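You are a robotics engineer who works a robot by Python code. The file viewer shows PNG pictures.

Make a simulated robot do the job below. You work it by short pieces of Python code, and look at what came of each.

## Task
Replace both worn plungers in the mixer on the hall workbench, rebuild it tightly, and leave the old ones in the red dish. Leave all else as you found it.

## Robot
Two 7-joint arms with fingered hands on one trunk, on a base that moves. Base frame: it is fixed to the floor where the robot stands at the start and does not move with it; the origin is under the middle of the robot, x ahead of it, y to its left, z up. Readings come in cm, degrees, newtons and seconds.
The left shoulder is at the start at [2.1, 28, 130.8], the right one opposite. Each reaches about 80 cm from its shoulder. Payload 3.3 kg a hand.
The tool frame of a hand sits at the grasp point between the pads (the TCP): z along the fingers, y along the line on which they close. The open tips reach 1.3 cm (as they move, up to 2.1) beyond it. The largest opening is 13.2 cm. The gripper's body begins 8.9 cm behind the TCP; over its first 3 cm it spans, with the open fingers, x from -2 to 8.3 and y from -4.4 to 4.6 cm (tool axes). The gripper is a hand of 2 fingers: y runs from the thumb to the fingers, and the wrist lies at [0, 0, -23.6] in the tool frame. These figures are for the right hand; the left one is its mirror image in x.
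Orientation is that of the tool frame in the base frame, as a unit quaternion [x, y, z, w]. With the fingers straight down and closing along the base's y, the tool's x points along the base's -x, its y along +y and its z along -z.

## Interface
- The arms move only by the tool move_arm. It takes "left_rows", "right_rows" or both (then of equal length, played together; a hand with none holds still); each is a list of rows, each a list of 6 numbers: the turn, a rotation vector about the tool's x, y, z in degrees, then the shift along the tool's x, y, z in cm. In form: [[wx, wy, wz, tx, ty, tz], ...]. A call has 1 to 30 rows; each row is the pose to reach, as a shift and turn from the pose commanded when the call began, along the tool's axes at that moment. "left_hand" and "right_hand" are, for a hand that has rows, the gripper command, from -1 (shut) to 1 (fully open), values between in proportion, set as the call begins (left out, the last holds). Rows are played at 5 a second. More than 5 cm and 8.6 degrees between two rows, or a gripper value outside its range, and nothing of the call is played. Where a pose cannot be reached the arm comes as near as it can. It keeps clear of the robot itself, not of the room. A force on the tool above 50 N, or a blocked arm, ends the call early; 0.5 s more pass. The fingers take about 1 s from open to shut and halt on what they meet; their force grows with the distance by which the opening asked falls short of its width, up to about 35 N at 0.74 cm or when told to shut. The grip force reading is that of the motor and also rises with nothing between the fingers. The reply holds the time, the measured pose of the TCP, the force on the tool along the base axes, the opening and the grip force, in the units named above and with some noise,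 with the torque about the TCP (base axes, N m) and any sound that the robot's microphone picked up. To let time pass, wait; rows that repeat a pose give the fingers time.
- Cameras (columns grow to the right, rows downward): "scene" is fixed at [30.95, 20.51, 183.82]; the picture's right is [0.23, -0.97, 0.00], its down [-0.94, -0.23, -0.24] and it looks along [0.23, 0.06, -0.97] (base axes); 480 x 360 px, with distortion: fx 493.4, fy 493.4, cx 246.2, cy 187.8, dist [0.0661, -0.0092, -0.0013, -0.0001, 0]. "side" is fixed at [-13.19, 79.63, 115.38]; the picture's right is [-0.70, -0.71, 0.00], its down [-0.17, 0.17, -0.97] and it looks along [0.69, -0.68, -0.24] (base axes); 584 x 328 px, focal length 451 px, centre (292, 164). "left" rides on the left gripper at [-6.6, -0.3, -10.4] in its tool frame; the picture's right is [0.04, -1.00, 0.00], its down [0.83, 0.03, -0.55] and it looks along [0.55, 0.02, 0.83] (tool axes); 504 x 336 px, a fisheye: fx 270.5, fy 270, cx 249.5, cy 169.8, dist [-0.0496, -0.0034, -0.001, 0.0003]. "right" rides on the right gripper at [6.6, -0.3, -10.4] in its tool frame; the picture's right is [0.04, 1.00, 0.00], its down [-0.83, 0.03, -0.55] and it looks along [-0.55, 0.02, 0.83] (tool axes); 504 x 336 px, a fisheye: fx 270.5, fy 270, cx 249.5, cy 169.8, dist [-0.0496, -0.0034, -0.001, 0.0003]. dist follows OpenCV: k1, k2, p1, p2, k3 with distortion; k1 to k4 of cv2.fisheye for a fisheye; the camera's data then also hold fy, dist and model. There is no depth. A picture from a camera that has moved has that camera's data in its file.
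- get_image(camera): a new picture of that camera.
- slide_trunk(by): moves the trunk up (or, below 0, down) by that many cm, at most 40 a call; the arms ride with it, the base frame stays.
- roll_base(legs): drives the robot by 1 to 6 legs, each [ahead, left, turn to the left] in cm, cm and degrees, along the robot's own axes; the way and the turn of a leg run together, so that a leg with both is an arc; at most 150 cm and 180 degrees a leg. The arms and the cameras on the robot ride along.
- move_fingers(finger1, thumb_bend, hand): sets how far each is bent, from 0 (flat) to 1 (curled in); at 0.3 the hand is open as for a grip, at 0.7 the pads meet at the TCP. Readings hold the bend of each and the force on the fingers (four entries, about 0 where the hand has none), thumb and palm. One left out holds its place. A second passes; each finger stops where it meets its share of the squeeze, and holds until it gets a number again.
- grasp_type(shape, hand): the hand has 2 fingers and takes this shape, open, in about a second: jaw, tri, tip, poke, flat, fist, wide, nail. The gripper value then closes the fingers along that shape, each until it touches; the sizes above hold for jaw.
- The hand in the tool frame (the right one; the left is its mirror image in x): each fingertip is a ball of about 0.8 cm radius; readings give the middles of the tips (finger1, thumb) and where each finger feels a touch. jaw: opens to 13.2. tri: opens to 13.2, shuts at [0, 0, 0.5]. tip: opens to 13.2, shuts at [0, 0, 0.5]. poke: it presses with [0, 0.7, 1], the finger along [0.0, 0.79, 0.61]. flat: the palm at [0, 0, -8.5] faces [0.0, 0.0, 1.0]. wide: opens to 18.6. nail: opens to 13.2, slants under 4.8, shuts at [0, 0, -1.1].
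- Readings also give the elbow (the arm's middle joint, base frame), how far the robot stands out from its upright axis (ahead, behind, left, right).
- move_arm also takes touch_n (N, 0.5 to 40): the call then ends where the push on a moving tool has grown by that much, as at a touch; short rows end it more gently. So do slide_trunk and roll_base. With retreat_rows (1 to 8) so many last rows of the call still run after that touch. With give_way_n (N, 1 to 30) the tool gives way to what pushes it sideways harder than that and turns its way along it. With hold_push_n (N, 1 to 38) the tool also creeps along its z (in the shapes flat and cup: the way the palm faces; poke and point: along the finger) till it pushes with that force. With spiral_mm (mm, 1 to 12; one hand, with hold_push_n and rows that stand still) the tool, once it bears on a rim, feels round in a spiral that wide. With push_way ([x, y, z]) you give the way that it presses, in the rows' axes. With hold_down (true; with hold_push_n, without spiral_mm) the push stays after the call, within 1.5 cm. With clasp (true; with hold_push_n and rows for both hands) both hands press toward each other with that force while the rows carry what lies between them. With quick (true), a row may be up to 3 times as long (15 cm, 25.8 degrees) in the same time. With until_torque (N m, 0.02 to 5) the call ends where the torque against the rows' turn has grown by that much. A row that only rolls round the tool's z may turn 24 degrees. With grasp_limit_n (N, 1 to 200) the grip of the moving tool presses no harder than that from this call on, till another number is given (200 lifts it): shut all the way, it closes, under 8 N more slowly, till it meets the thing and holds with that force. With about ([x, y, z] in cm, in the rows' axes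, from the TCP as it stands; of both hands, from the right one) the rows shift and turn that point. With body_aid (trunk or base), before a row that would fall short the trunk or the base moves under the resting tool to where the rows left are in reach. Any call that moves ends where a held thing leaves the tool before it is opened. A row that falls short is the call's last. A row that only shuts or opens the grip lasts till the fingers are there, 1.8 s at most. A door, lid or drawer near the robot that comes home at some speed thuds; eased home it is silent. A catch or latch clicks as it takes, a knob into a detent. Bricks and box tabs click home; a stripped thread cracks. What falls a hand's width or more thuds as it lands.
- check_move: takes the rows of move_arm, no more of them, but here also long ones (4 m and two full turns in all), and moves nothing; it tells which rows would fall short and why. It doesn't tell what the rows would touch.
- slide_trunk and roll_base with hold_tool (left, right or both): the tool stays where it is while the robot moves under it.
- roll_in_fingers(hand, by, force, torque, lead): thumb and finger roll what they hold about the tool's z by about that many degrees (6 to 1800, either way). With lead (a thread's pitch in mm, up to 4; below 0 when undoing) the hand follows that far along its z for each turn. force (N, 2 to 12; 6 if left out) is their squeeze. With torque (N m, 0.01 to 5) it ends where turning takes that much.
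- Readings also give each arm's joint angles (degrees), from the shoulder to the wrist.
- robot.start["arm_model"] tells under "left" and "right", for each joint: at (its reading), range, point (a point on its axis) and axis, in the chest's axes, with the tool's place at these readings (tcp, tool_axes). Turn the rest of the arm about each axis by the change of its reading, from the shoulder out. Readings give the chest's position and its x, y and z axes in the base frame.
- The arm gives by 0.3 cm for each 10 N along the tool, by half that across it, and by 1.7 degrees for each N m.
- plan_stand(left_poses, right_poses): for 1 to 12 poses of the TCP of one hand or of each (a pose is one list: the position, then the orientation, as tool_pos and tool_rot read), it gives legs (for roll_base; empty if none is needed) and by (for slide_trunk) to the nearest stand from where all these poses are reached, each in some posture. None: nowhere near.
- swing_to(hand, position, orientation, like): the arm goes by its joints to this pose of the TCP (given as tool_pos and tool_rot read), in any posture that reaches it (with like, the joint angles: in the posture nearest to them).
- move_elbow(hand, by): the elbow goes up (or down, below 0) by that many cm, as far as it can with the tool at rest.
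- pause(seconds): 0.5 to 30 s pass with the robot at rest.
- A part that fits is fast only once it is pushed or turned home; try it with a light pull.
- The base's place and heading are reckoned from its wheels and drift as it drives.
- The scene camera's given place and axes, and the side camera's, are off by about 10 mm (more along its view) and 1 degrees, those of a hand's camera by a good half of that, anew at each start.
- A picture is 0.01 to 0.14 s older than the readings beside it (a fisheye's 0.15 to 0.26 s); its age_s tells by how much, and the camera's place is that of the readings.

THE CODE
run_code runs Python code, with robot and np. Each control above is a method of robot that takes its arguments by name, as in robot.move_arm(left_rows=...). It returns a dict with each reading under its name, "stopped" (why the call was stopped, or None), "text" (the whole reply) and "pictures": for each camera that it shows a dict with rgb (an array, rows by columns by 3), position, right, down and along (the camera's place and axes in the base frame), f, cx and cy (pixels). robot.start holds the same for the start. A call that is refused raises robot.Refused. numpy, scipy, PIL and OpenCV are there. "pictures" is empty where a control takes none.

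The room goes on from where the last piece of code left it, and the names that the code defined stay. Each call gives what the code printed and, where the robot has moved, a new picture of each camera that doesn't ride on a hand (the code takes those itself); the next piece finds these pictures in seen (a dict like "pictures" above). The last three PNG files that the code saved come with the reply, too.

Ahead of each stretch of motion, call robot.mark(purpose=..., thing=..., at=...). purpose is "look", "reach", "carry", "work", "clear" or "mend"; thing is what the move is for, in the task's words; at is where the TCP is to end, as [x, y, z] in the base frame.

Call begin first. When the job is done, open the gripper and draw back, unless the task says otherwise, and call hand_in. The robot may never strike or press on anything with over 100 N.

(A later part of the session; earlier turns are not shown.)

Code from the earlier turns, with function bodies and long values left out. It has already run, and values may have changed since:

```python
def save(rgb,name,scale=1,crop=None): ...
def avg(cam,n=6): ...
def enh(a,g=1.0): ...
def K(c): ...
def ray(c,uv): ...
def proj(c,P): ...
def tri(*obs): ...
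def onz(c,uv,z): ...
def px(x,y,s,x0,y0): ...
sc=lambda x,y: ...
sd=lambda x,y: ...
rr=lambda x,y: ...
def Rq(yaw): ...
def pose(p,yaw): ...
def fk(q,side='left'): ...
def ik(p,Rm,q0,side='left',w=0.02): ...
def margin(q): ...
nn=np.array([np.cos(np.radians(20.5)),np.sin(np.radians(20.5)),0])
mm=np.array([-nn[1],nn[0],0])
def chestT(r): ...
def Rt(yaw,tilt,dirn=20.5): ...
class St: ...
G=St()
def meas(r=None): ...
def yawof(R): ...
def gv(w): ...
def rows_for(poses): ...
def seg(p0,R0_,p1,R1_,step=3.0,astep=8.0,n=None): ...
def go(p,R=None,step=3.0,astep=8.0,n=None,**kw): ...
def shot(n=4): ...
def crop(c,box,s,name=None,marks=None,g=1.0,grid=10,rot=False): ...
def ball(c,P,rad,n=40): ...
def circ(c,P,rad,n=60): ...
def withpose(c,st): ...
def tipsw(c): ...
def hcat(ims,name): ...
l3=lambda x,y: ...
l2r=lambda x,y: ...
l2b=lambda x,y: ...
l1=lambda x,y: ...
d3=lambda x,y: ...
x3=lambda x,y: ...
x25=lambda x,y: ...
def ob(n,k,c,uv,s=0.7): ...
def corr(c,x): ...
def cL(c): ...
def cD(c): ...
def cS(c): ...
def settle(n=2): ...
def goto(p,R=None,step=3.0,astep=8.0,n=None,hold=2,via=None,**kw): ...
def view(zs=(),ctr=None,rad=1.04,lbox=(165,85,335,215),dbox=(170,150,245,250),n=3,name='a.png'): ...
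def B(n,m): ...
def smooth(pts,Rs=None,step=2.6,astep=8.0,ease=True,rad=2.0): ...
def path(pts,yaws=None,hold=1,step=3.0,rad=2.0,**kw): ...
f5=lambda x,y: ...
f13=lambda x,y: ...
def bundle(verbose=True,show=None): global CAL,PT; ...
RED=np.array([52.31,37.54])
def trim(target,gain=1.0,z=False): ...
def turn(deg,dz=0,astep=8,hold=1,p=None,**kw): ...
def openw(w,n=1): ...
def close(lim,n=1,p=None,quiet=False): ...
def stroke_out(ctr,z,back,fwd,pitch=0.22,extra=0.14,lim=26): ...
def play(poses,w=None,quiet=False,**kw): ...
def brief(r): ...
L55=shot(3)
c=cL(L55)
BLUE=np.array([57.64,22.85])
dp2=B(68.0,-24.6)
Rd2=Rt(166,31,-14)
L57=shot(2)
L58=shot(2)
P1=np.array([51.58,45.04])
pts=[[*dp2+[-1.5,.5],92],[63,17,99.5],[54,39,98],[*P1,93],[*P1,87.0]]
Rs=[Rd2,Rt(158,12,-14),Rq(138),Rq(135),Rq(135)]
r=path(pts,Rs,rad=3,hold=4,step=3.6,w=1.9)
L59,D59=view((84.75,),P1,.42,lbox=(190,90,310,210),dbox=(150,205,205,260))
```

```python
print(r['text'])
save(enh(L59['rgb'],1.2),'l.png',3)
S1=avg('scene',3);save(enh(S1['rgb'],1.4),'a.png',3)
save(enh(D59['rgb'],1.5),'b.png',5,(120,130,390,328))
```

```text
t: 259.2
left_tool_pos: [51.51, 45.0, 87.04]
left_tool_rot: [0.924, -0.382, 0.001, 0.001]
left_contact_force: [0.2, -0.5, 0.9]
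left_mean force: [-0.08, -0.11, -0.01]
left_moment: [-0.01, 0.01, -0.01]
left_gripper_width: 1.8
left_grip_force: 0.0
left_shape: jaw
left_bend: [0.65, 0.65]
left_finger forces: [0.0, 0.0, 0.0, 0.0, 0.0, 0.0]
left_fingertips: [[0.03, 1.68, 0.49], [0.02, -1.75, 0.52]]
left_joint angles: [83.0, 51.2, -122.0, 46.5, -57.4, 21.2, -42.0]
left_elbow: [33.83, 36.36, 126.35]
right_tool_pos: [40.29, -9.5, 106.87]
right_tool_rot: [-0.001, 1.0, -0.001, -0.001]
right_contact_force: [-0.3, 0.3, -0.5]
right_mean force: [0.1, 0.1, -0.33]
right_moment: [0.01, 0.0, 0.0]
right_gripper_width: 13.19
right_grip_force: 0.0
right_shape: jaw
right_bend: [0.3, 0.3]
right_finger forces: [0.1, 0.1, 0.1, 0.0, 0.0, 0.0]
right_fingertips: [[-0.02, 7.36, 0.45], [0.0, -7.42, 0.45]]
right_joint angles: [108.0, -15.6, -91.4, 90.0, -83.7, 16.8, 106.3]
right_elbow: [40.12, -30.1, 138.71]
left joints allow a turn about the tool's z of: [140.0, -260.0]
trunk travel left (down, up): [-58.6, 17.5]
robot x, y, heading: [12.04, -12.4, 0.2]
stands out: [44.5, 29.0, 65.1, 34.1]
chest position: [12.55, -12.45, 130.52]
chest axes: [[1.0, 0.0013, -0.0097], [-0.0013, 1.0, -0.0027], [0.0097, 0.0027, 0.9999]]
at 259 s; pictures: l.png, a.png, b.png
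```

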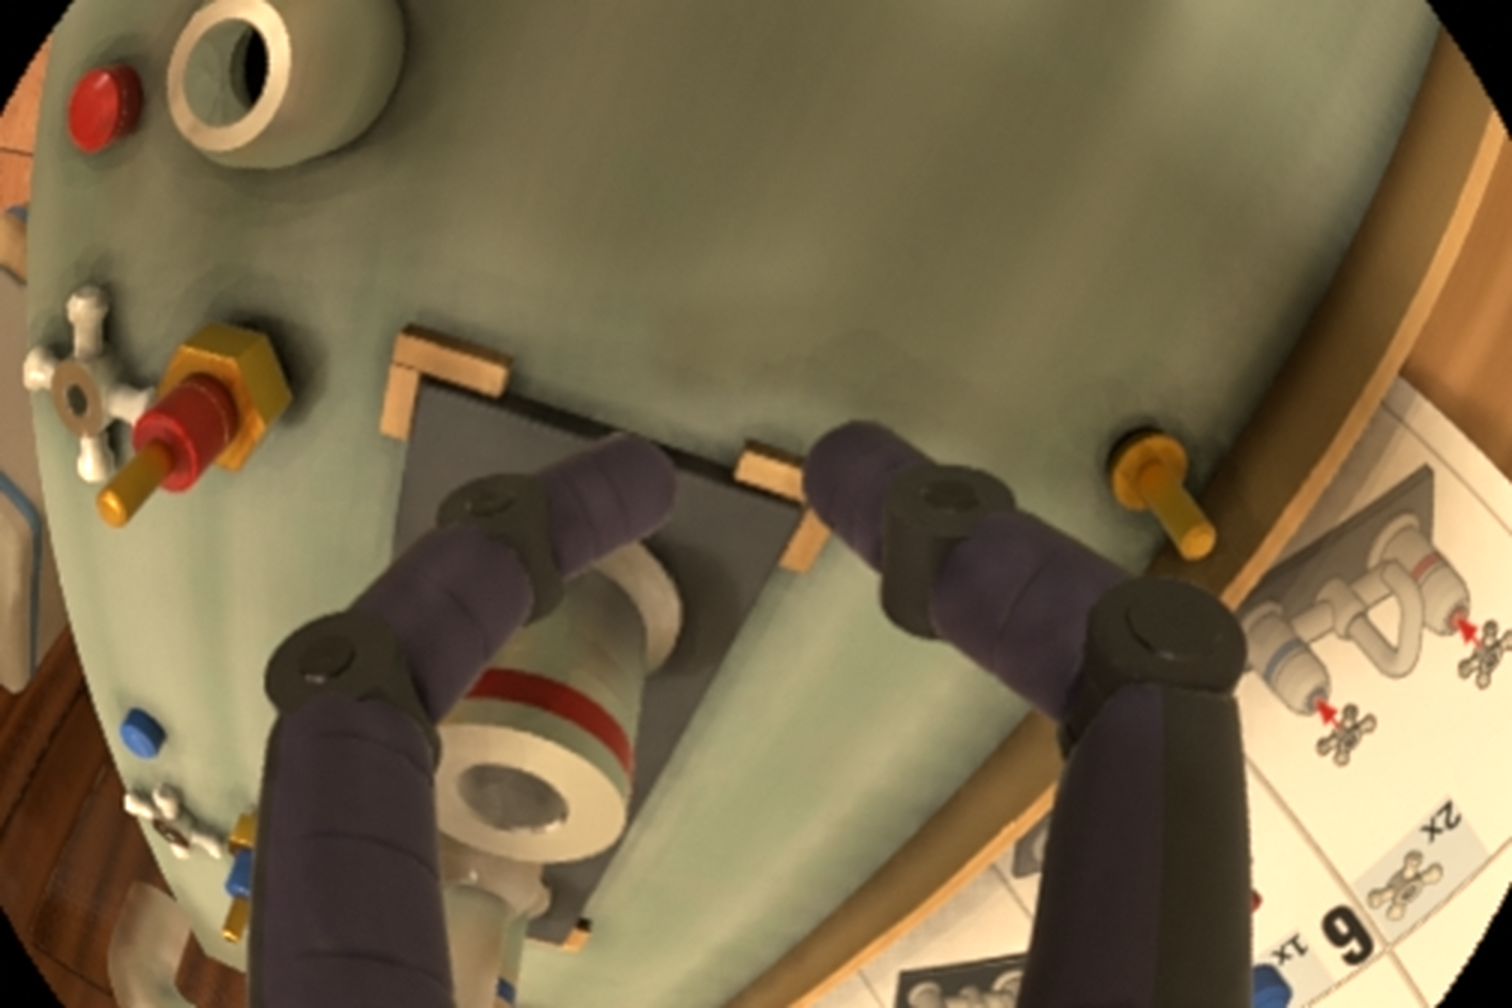

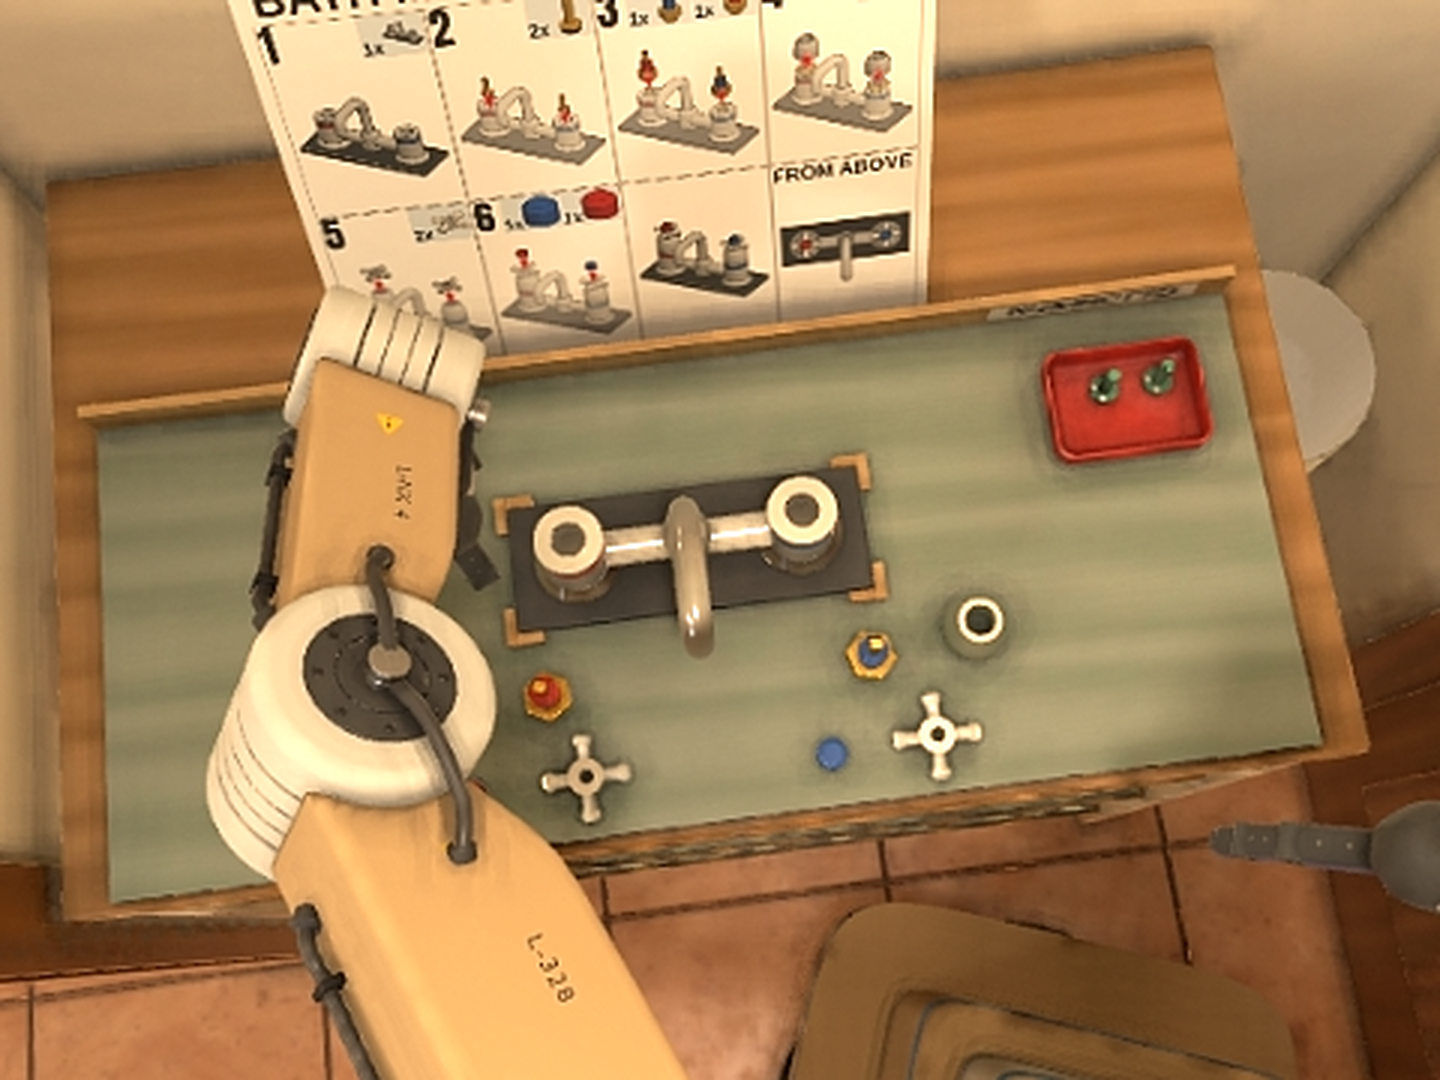

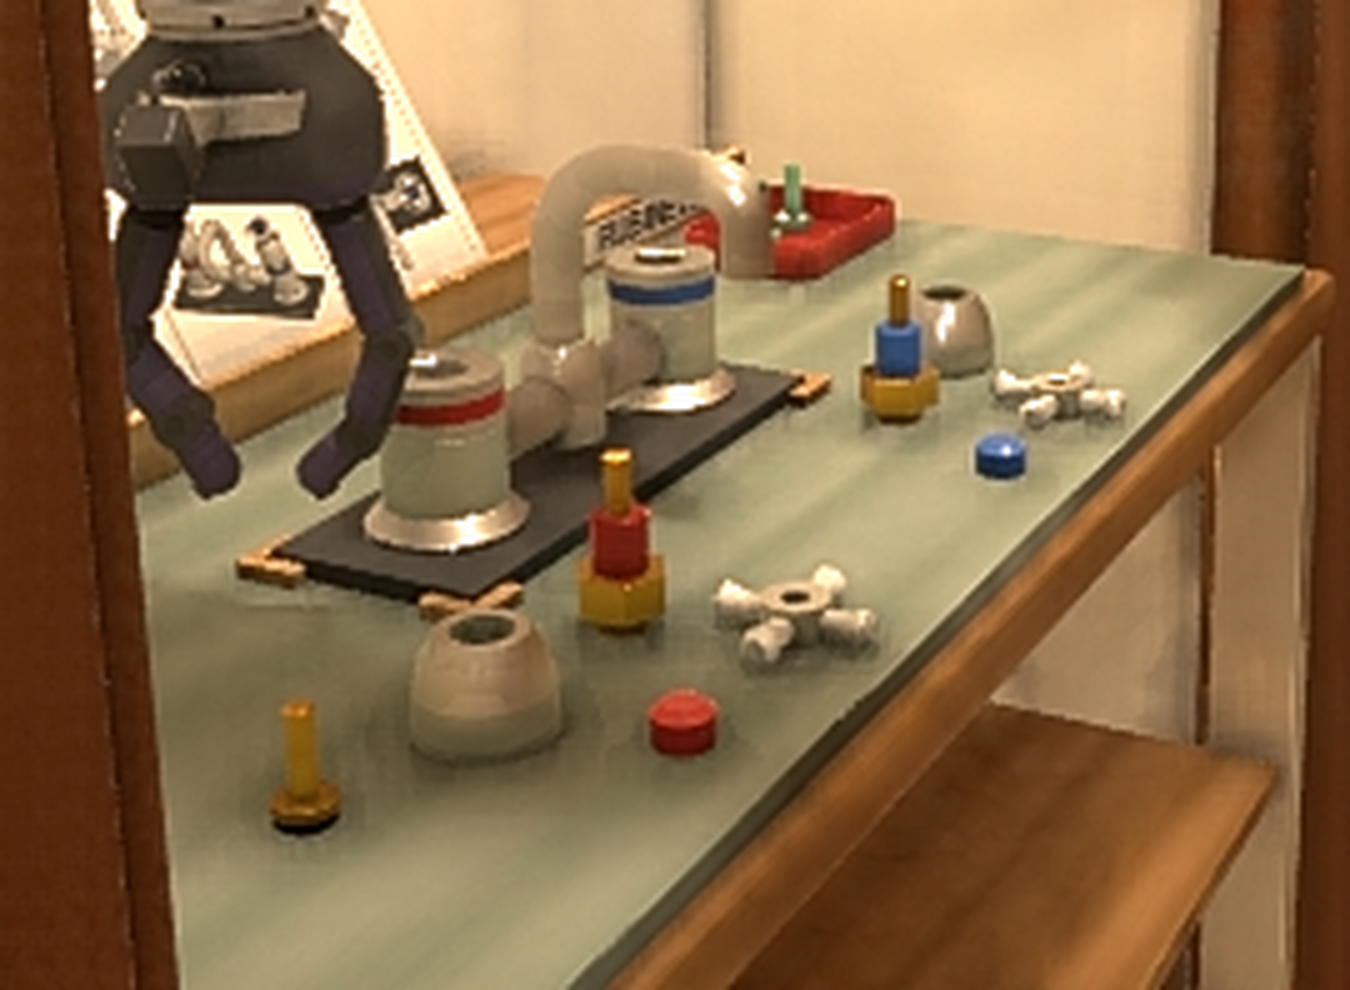

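```python
r=robot.pause(seconds=0.6);G.r=r;brief(r)
L60=shot(4);R60=avg('right',3)
c=cL(L60)
crop(L60,(355,125,425,200),12,'a.png',g=1.3)
for nm,uv,z in (('top',x3(1196,539),84.75),('disc',x3(1149,471),82.0)):
    p=onz(c,uv,z);print(nm,p,p@nn,p@mm)
print('rail foot',[(lambda p:(p@nn,p@mm))(onz(c,x3(*uv),81.25)) for uv in [(1245,412),(1385,185),(1000,735)]])
```

```text
t 259.8 p [51.51 45.03 87.05] err [-0.07 -0.01  0.05] yaw 135.2 zax [ 0.001 -0.003] F [0.3, -0.1, 0.3] [-0.16, 0.24, -0.05] M [-0.01, 0.02, 0.03] w 1.8 gf 0.1 tips [1.68, -1.75]
top [60.24 49.62 84.75] 73.80242293841825 25.381181383435166
disc [60.23 49.64 82.  ] 73.80006036415095 25.403416901032735
rail foot [(np.float64(76.09523344490772), np.float64(27.80149540879044)), (np.float64(76.6870983049475), np.float64(35.35240237335106)), (np.float64(75.99030960946074), np.float64(15.413751829398949))]
at 260 s; pictures: scene, side, a.png
```

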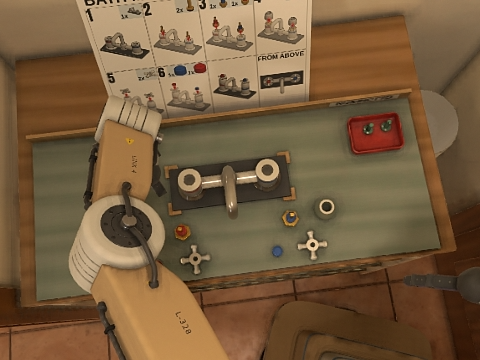

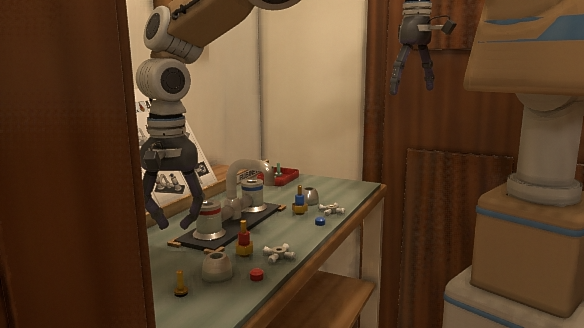

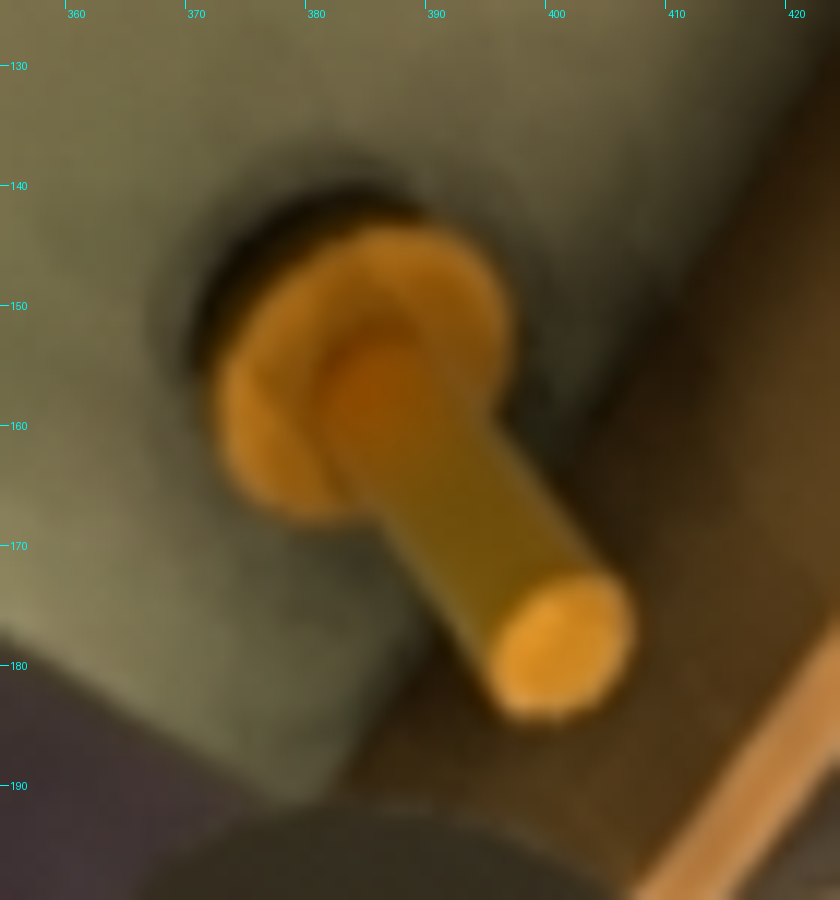

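```python
f12=lambda x,y:px(x,y,12,355,125)
print(onz(c,f12(562,646),84.75),onz(c,f12(363,374),82.0))
P1=np.array([60.38,49.72])
cp,cR=chestT(G.r);qn=np.array(G.r['left_joint angles'])
for tl in (15,20,25,30):
    Rg=Rt(210,tl,30);q=qn.copy();q[6]+=75
    for P in ([*P1,89],[*P1,84.6],[*RED,95],[*RED,89.7]):
        q,e=ik(cR.T@(np.array(P)-cp),cR.T@Rg.as_matrix(),q)
        print(tl,np.round(P,1),q.round(0),round(e,2),round(margin(q)))
```

```text
[60.36 49.82 84.75] [60.29 49.81 82.  ]
15 [60.4 49.7 89. ] [  78.   39. -138.   21.  -36.   35.   42.] 0.0 9
15 [60.4 49.7 84.6] [  67.   35. -147.   11.  -19.   42.   59.] 0.55 0
15 [52.3 37.5 95. ] [  92.   67. -107.   94.  -66.  -13.   56.] 0.0 18
15 [52.3 37.5 89.7] [ 75.  65. -96.  88. -60. -17.  50.] 0.0 24
20 [60.4 49.7 89. ] [ 73.  48. -97.  31. -50.   5.  18.] 0.0 29
20 [60.4 49.7 84.6] [  70.   40. -123.   21.  -34.   23.   36.] 0.0 19
20 [52.3 37.5 95. ] [  86.   70. -101.  100.  -65.  -21.   57.] 0.0 19
20 [52.3 37.5 89.7] [ 69.  68. -90.  94. -58. -25.  51.] 0.0 26
25 [60.4 49.7 89. ] [ 66.  56. -84.  47. -47.  -8.  18.] 0.0 37
25 [60.4 49.7 84.6] [ 59.  49. -76.  33. -43.  -6.   9.] 0.0 31
25 [52.3 37.5 95. ] [ 77.  73. -92. 105. -64. -29.  57.] 0.0 20
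25 [52.3 37.5 89.7] [ 61.  70. -83.  99. -54. -33.  50.] 0.0 30
30 [60.4 49.7 89. ] [ 61.  61. -79.  57. -41. -15.  20.] 0.0 43
30 [60.4 49.7 84.6] [ 50.  55. -67.  46. -37. -15.   9.] 0.0 44
30 [52.3 37.5 95. ] [ 68.  75. -83. 109. -61. -37.  56.] 0.0 23
30 [52.3 37.5 89.7] [ 51.  72. -75. 103. -49. -40.  47.] 0.0 35
at 260 s; pictures: none, as the robot has not moved
```

```python
P1=np.array([60.33,49.80])
Rg=Rt(210,24,30);zt_=Rg.as_matrix()[:,2]
def tcp_for(ballpt,R): return np.array(ballpt,float)-0.48*R.as_matrix()[:,2]
robot.mark(purpose='mend',thing='first new plunger',at=tcp_for([*P1,84.25],Rg).round(1).tolist())
r=path([[53.5,46,91],tcp_for([*P1,90.5],Rg)],[Rt(160,8,30),Rg],hold=0,step=2.5,quiet=True)
r=goto(tcp_for([*P1,87.0],Rg),step=0.9,hold=4)
L61=shot(3);c=cL(L61)
crop(c,(190,70,310,190),8,'a.png',[circ(c,[*P1,84.75],.42),circ(c,[*P1,82.0],1.0)],g=1.2)
```

```text
t 264.2 p [60.   49.82 87.5 ] err [-0.16  0.12  0.06] yaw 209.9 zax [0.353 0.202] F [0.4, 0.9, 0.1] [0.36, -0.03, -0.13] M [-0.02, 0.01, 0.03] w 1.8 gf 0.1 tips [1.68, -1.75]
at 264 s; pictures: scene, side, a.png
```

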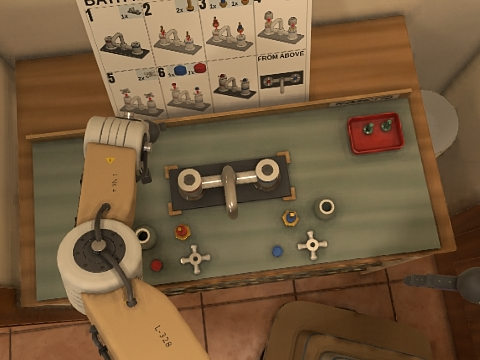

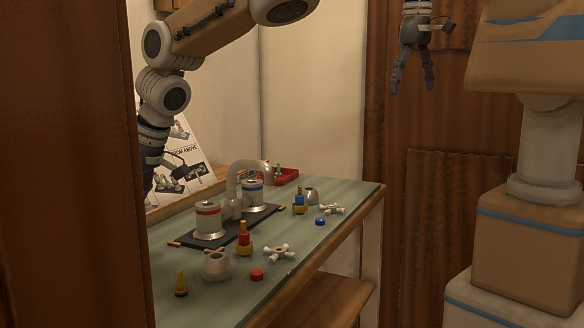

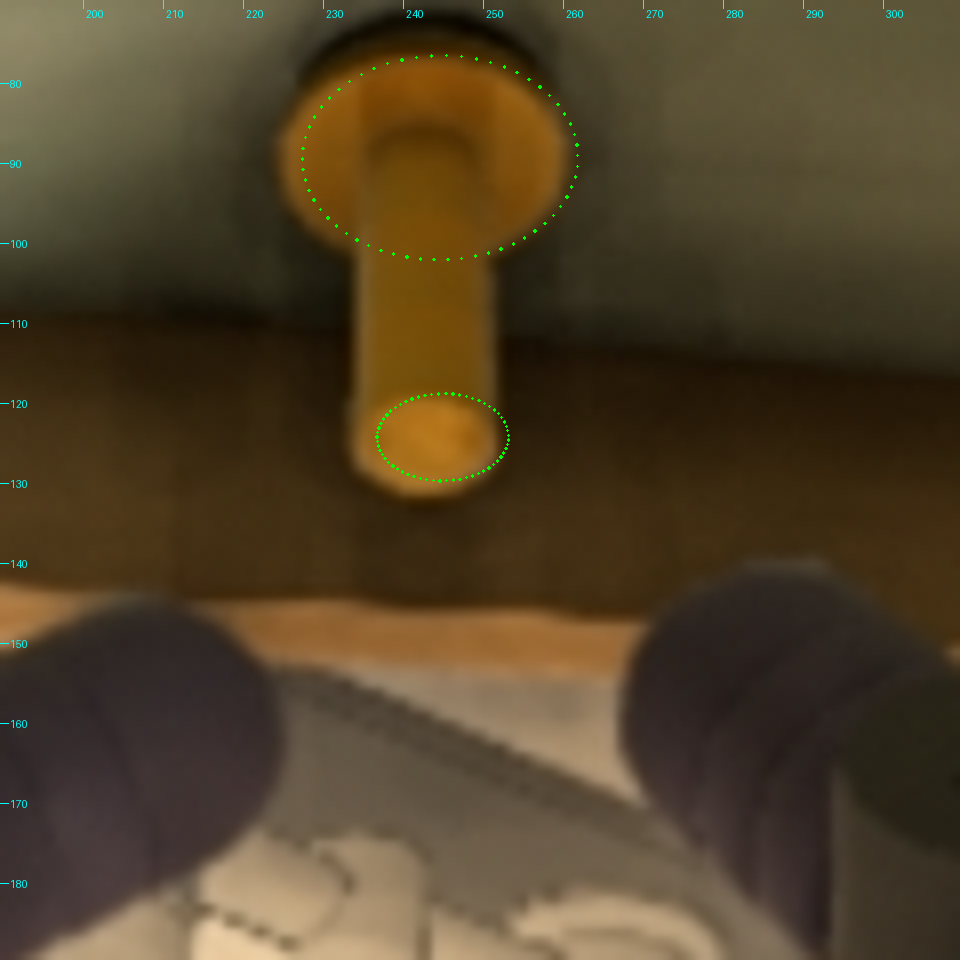

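```python
f8=lambda x,y:px(x,y,8,190,70)
print(tri((cL(L60),f12(562,646)),(cL(L61),f8(426,447))),tri((cL(L60),f12(363,374)),(cL(L61),f8(424,158))))
P1=np.array([60.42,49.72])
r=goto(tcp_for([*P1,84.25],Rg)+[0.05,-0.04,0],step=0.6,hold=4)
L62=shot(3);c=cL(L62)
bm=L62['tp']+L62['tR'].apply(np.mean(L62['tips'],0));print('ball mid',bm)
crop(c,(190,90,310,210),8,'a.png',[circ(c,[*P1,84.75],.42),circ(c,[*P1,82.0],1.0),(circ(c,[*bm[:2],84.75],.42),(255,0,0))],g=1.2)
```

```text
(array([60.61, 49.82, 84.56]), [0.03, 0.03]) (array([60.62, 49.82, 81.63]), [0.01, 0.01])
t 266.1 p [60.09 49.44 84.74] err [-0.21 -0.14  0.05] yaw 209.9 zax [0.353 0.202] F [0.4, 0.6, -0.1] [0.1, -0.43, -0.07] M [0.0, -0.03, 0.0] w 1.8 gf 0.2 tips [1.68, -1.75]
ball mid [60.27078479 49.58350513 84.2887815 ]
at 266 s; pictures: scene, side, a.png
```

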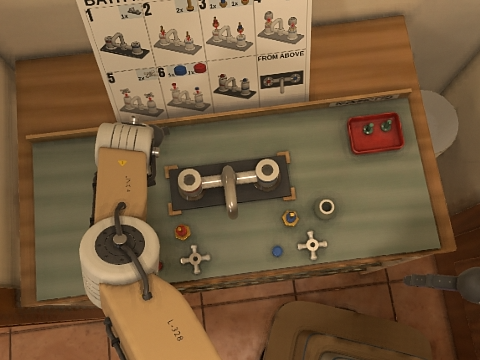

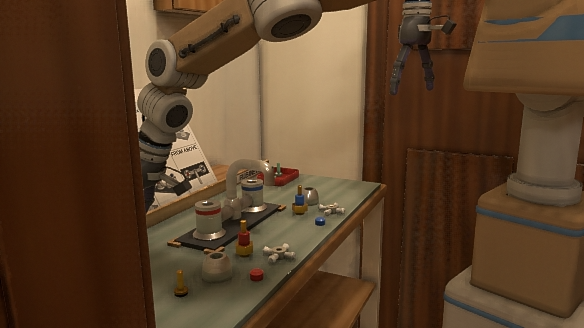

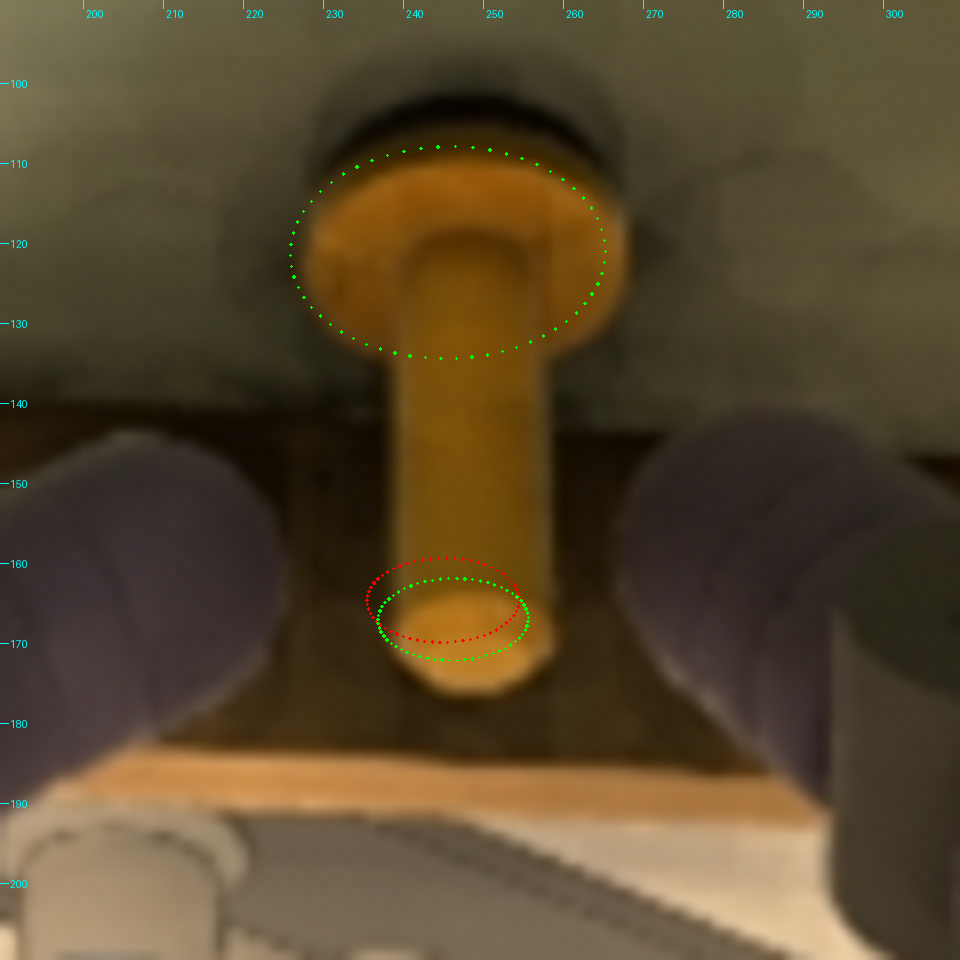

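```python
r=play([(G.p+[0.15,0.17,0],G.R)]*4)
L63=shot(3);c=cL(L63)
bm=L63['tp']+L63['tR'].apply(np.mean(L63['tips'],0));print('ball mid',bm)
crop(c,(190,90,310,210),8,'a.png',[circ(c,[*P1,84.75],.42),circ(c,[*P1,82.0],1.0),(circ(c,[*bm[:2],84.75],.42),(255,0,0))],g=1.2)
```

```text
t 267.0 p [60.41 49.58 84.82] err [-0.04 -0.17  0.13] yaw 209.9 zax [0.353 0.202] F [-0.1, 0.3, 0.5] [-0.11, 0.1, 0.09] M [-0.03, 0.01, -0.02] w 1.8 gf 0.1 tips [1.68, -1.75]
ball mid [60.59078479 49.72350513 84.3687815 ]
at 267 s; pictures: scene, side, a.png
```

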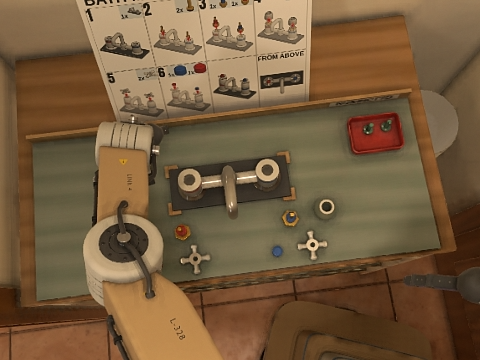

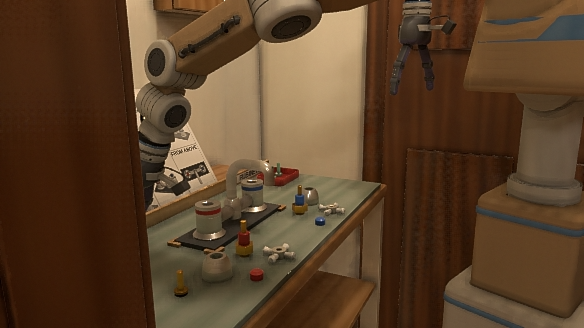

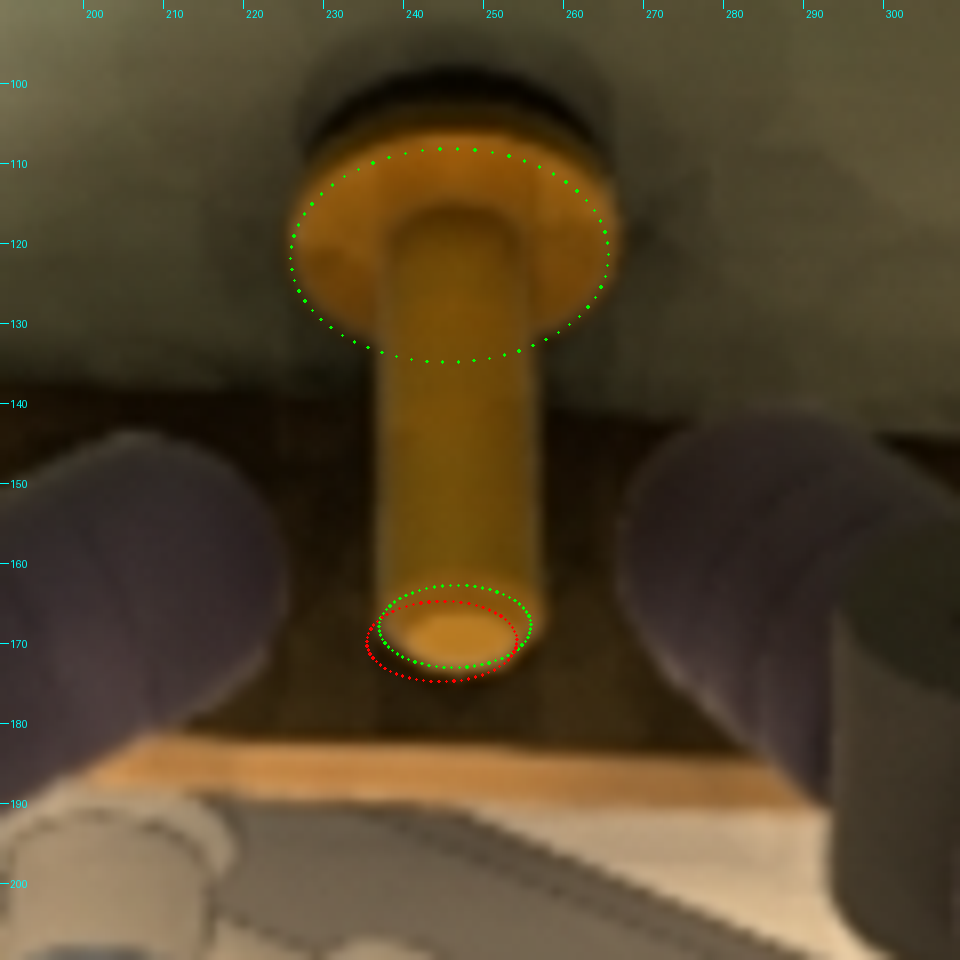

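```python
for i in (4,9,12,16,17,30,37,41,44,54,55,59,60,61,62,63):
    c=globals()['L%d'%i]
    print(i,(c['position']-(c['tp']+c['tR'].apply([-6.63,-0.34,-10.5]))).round(2),c['position'].round(2),np.round(c['along'],4))
```

```text
4 [-0.1   0.07  0.05] [ 46.38  40.59 104.82] [ 0.4928 -0.247  -0.8344]
9 [-0.13 -0.06 -0.01] [ 46.11  40.54 103.47] [ 0.4938 -0.2465 -0.8339]
12 [-0.25  0.07  0.02] [ 47.8   42.57 104.88] [ 0.37   -0.4105 -0.8334]
16 [-0.05 -0.01  0.03] [ 47.97  42.34 103.89] [ 0.3718 -0.4095 -0.8331]
17 [-0.21 -0.2   0.11] [ 47.14  41.86 100.03] [ 0.4187 -0.3669 -0.8307]
30 [-0.11 -0.02 -0.1 ] [ 45.67  39.17 100.02] [ 0.5399 -0.1351 -0.8308]
37 [-0.12 -0.08 -0.11] [ 51.85  26.08 103.53] [ 0.4946 -0.2534 -0.8313]
41 [-0.06 -0.06 -0.02] [53.14 28.   99.93] [ 0.3771 -0.4073 -0.8319]
44 [-0.04  0.14  0.15] [ 64.29  21.6  100.48] [-0.5424  0.1078 -0.8332]
54 [-0.12 -0.16 -0.02] [ 51.22  24.48 102.11] [ 0.5319 -0.1412 -0.835 ]
55 [-0.11 -0.08 -0.09] [ 51.17  24.52 100.21] [ 0.5329 -0.1398 -0.8345]
59 [-0.15 -0.15 -0.02] [46.89 49.8  97.5 ] [ 0.3761 -0.4073 -0.8323]
60 [-0.14 -0.14 -0.02] [46.89 49.83 97.51] [ 0.3767 -0.407  -0.8321]
61 [ 0.03 -0.24  0.  ] [50.9  44.74 94.4 ] [ 0.7437  0.4003 -0.5355]
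62 [0.22 0.11 0.05] [51.18 44.71 91.69] [ 0.7423  0.4003 -0.5373]
63 [-0.04 -0.   -0.13] [51.24 44.74 91.59] [ 0.7431  0.3998 -0.5367]
at 267 s; pictures: none, as the robot has not moved
```

```python
def shot(n=4):
    d=avg('left',n);p,R=meas();d['tp']=p;d['tR']=R;d['tips']=G.r['left_fingertips'];d['cp']=G.p.copy();d['cR']=G.R;d['pos_given']=d['position'].copy()
    off=[-6.63,-0.34,-10.5]
    d['position']=0.5*(G.p+R.apply(off))+0.25*(p+R.apply(off))+0.25*d['pos_given']
    d['tbest']=d['position']-R.apply(off)
    return d
r=close(8,n=4)
L64=shot(3)
robot.mark(purpose='carry',thing='first new plunger',at=tcp_for([*RED,89.3],Rg).round(1).tolist())
r=path([tcp_for([*P1,90],Rg),tcp_for([*(P1*.4+RED*.6),94.5],Rg),tcp_for([*RED,94.5],Rg)],hold=0,step=2.5,quiet=True)
r=goto(tcp_for([*RED,92.1],Rg),step=0.7,hold=4)
L65,D65=view((88.2,),RED,1.17,lbox=(190,70,310,190),dbox=(180,165,235,220))
crop(L64,(190,90,310,210),6,'b.png',g=1.2)
```

```text
t 268.4 p [60.41 49.57 84.81] err [-0.04 -0.18  0.12] yaw 209.9 zax [0.353 0.202] F [-0.4, 0.1, 0.9] [0.01, -0.05, 0.17] M [0.0, 0.02, 0.01] w 0.52 gf 8.5 tips [1.07, -0.96]
t 273.4 p [52.26 37.35 92.47] err [ 0.12 -0.09 -0.07] yaw 210.0 zax [0.355 0.2  ] F [0.2, 0.6, -0.7] [0.09, 0.03, -0.4] M [0.01, 0.0, 0.0] w 0.52 gf 7.9 tips [1.07, -0.87]
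at 273 s; pictures: scene, side, a.png, b.png
```

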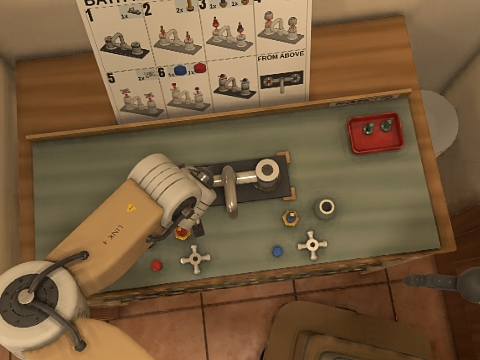

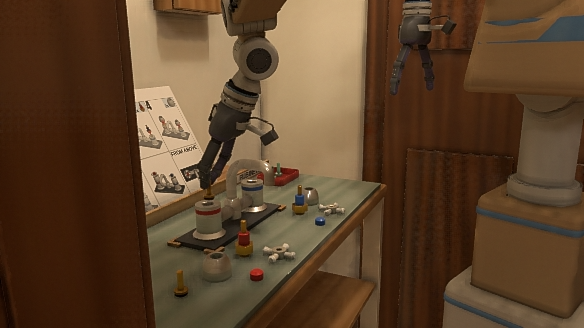

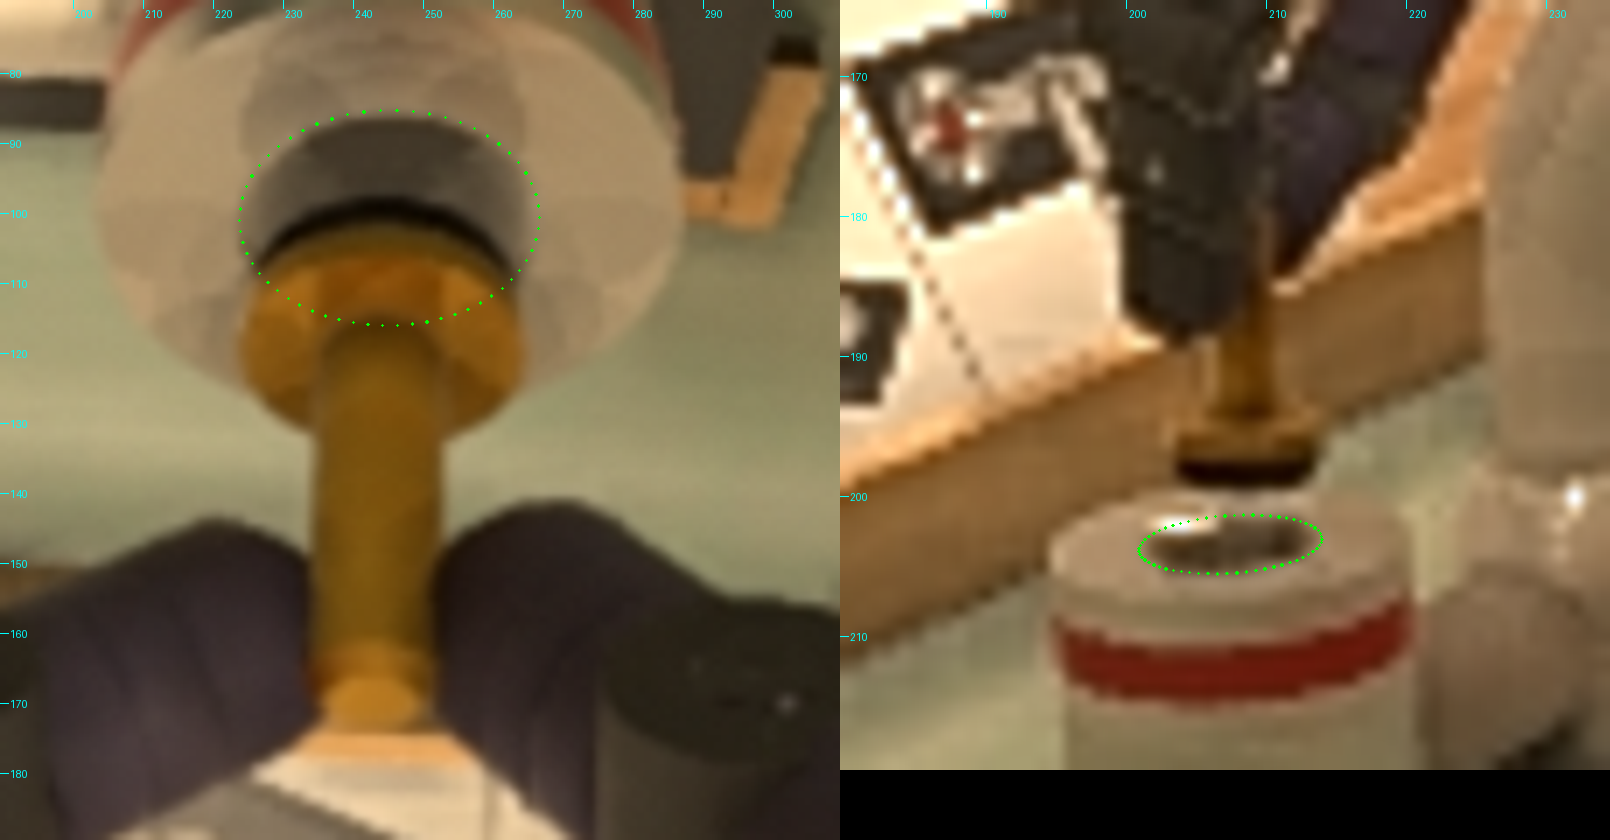

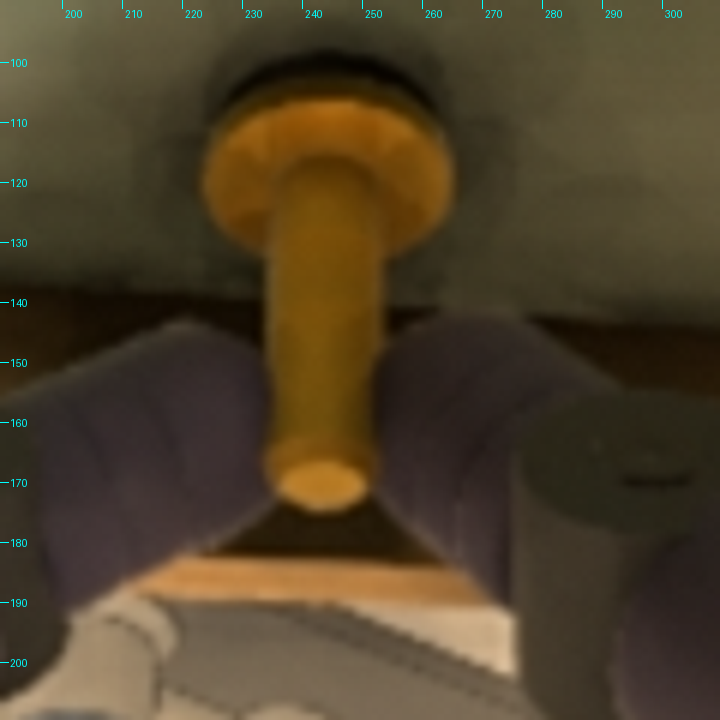

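```python
pd,e=tri((cL(L65),(244.2,119.5)),(cD(D65),(208.5,194.8)));pb,e2=tri((cL(L65),(244.7,101.3)),(cD(D65),(207.1,203.6)))
print(pd,e,pb,e2)
d=np.r_[(pb-pd)[:2],0]
r=goto(G.p+d+[0,0,-0.5],n=2,hold=2)
L66,D66=view((88.2,),RED,1.17,lbox=(190,70,310,190),dbox=(180,165,235,220))
```

```text
[52.09 37.36 89.84] [0.01, 0.01] [52.39 37.55 88.13] [0.02, 0.02]
t 274.4 p [52.27 37.6  92.09] err [-0.17 -0.03  0.05] yaw 210.0 zax [0.353 0.202] F [0.4, -0.1, 0.5] [-0.08, 0.15, -0.12] M [-0.01, 0.01, 0.03] w 0.52 gf 8.3 tips [1.07, -0.87]
at 274 s; pictures: scene, side, a.png
```

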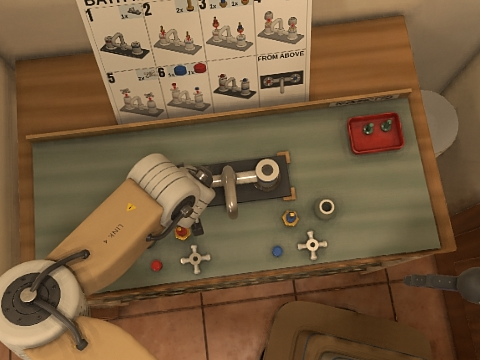

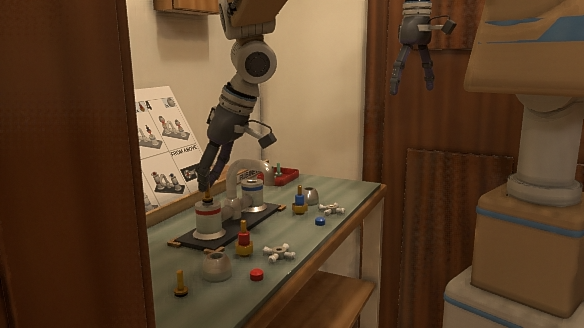

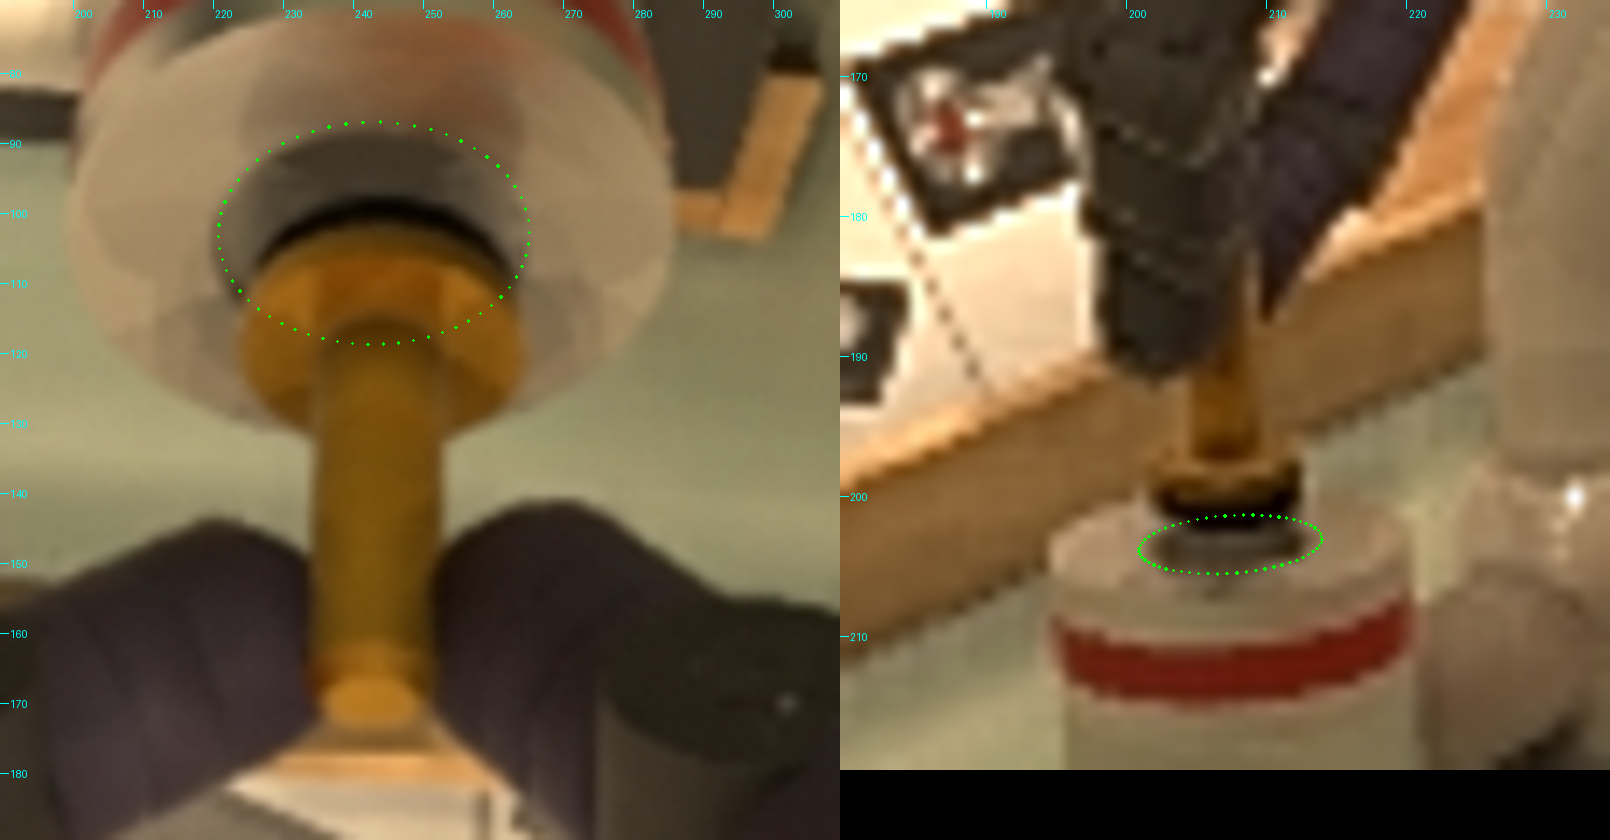

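```python
r=goto(G.p+[0.03,-0.05,-2.5],step=0.2,hold=0,touch_n=2)
print(r.get('left_touch'))
L67,D67=view((88.2,),RED,1.17,lbox=(190,90,310,210),dbox=(180,165,235,220))
```

```text
t 277.3 p [52.47 37.48 89.62] err [-0.   -0.1   0.08] yaw 210.0 zax [0.353 0.202] F [-0.1, 0.2, 1.8]  M [0.01, -0.01, 0.02] w 0.53 gf 8.0 tips [1.07, -0.87]
[[-0.09, 0.51, 0.42], [-0.11, -0.32, 0.44]]
at 277 s; pictures: scene, side, a.png
```

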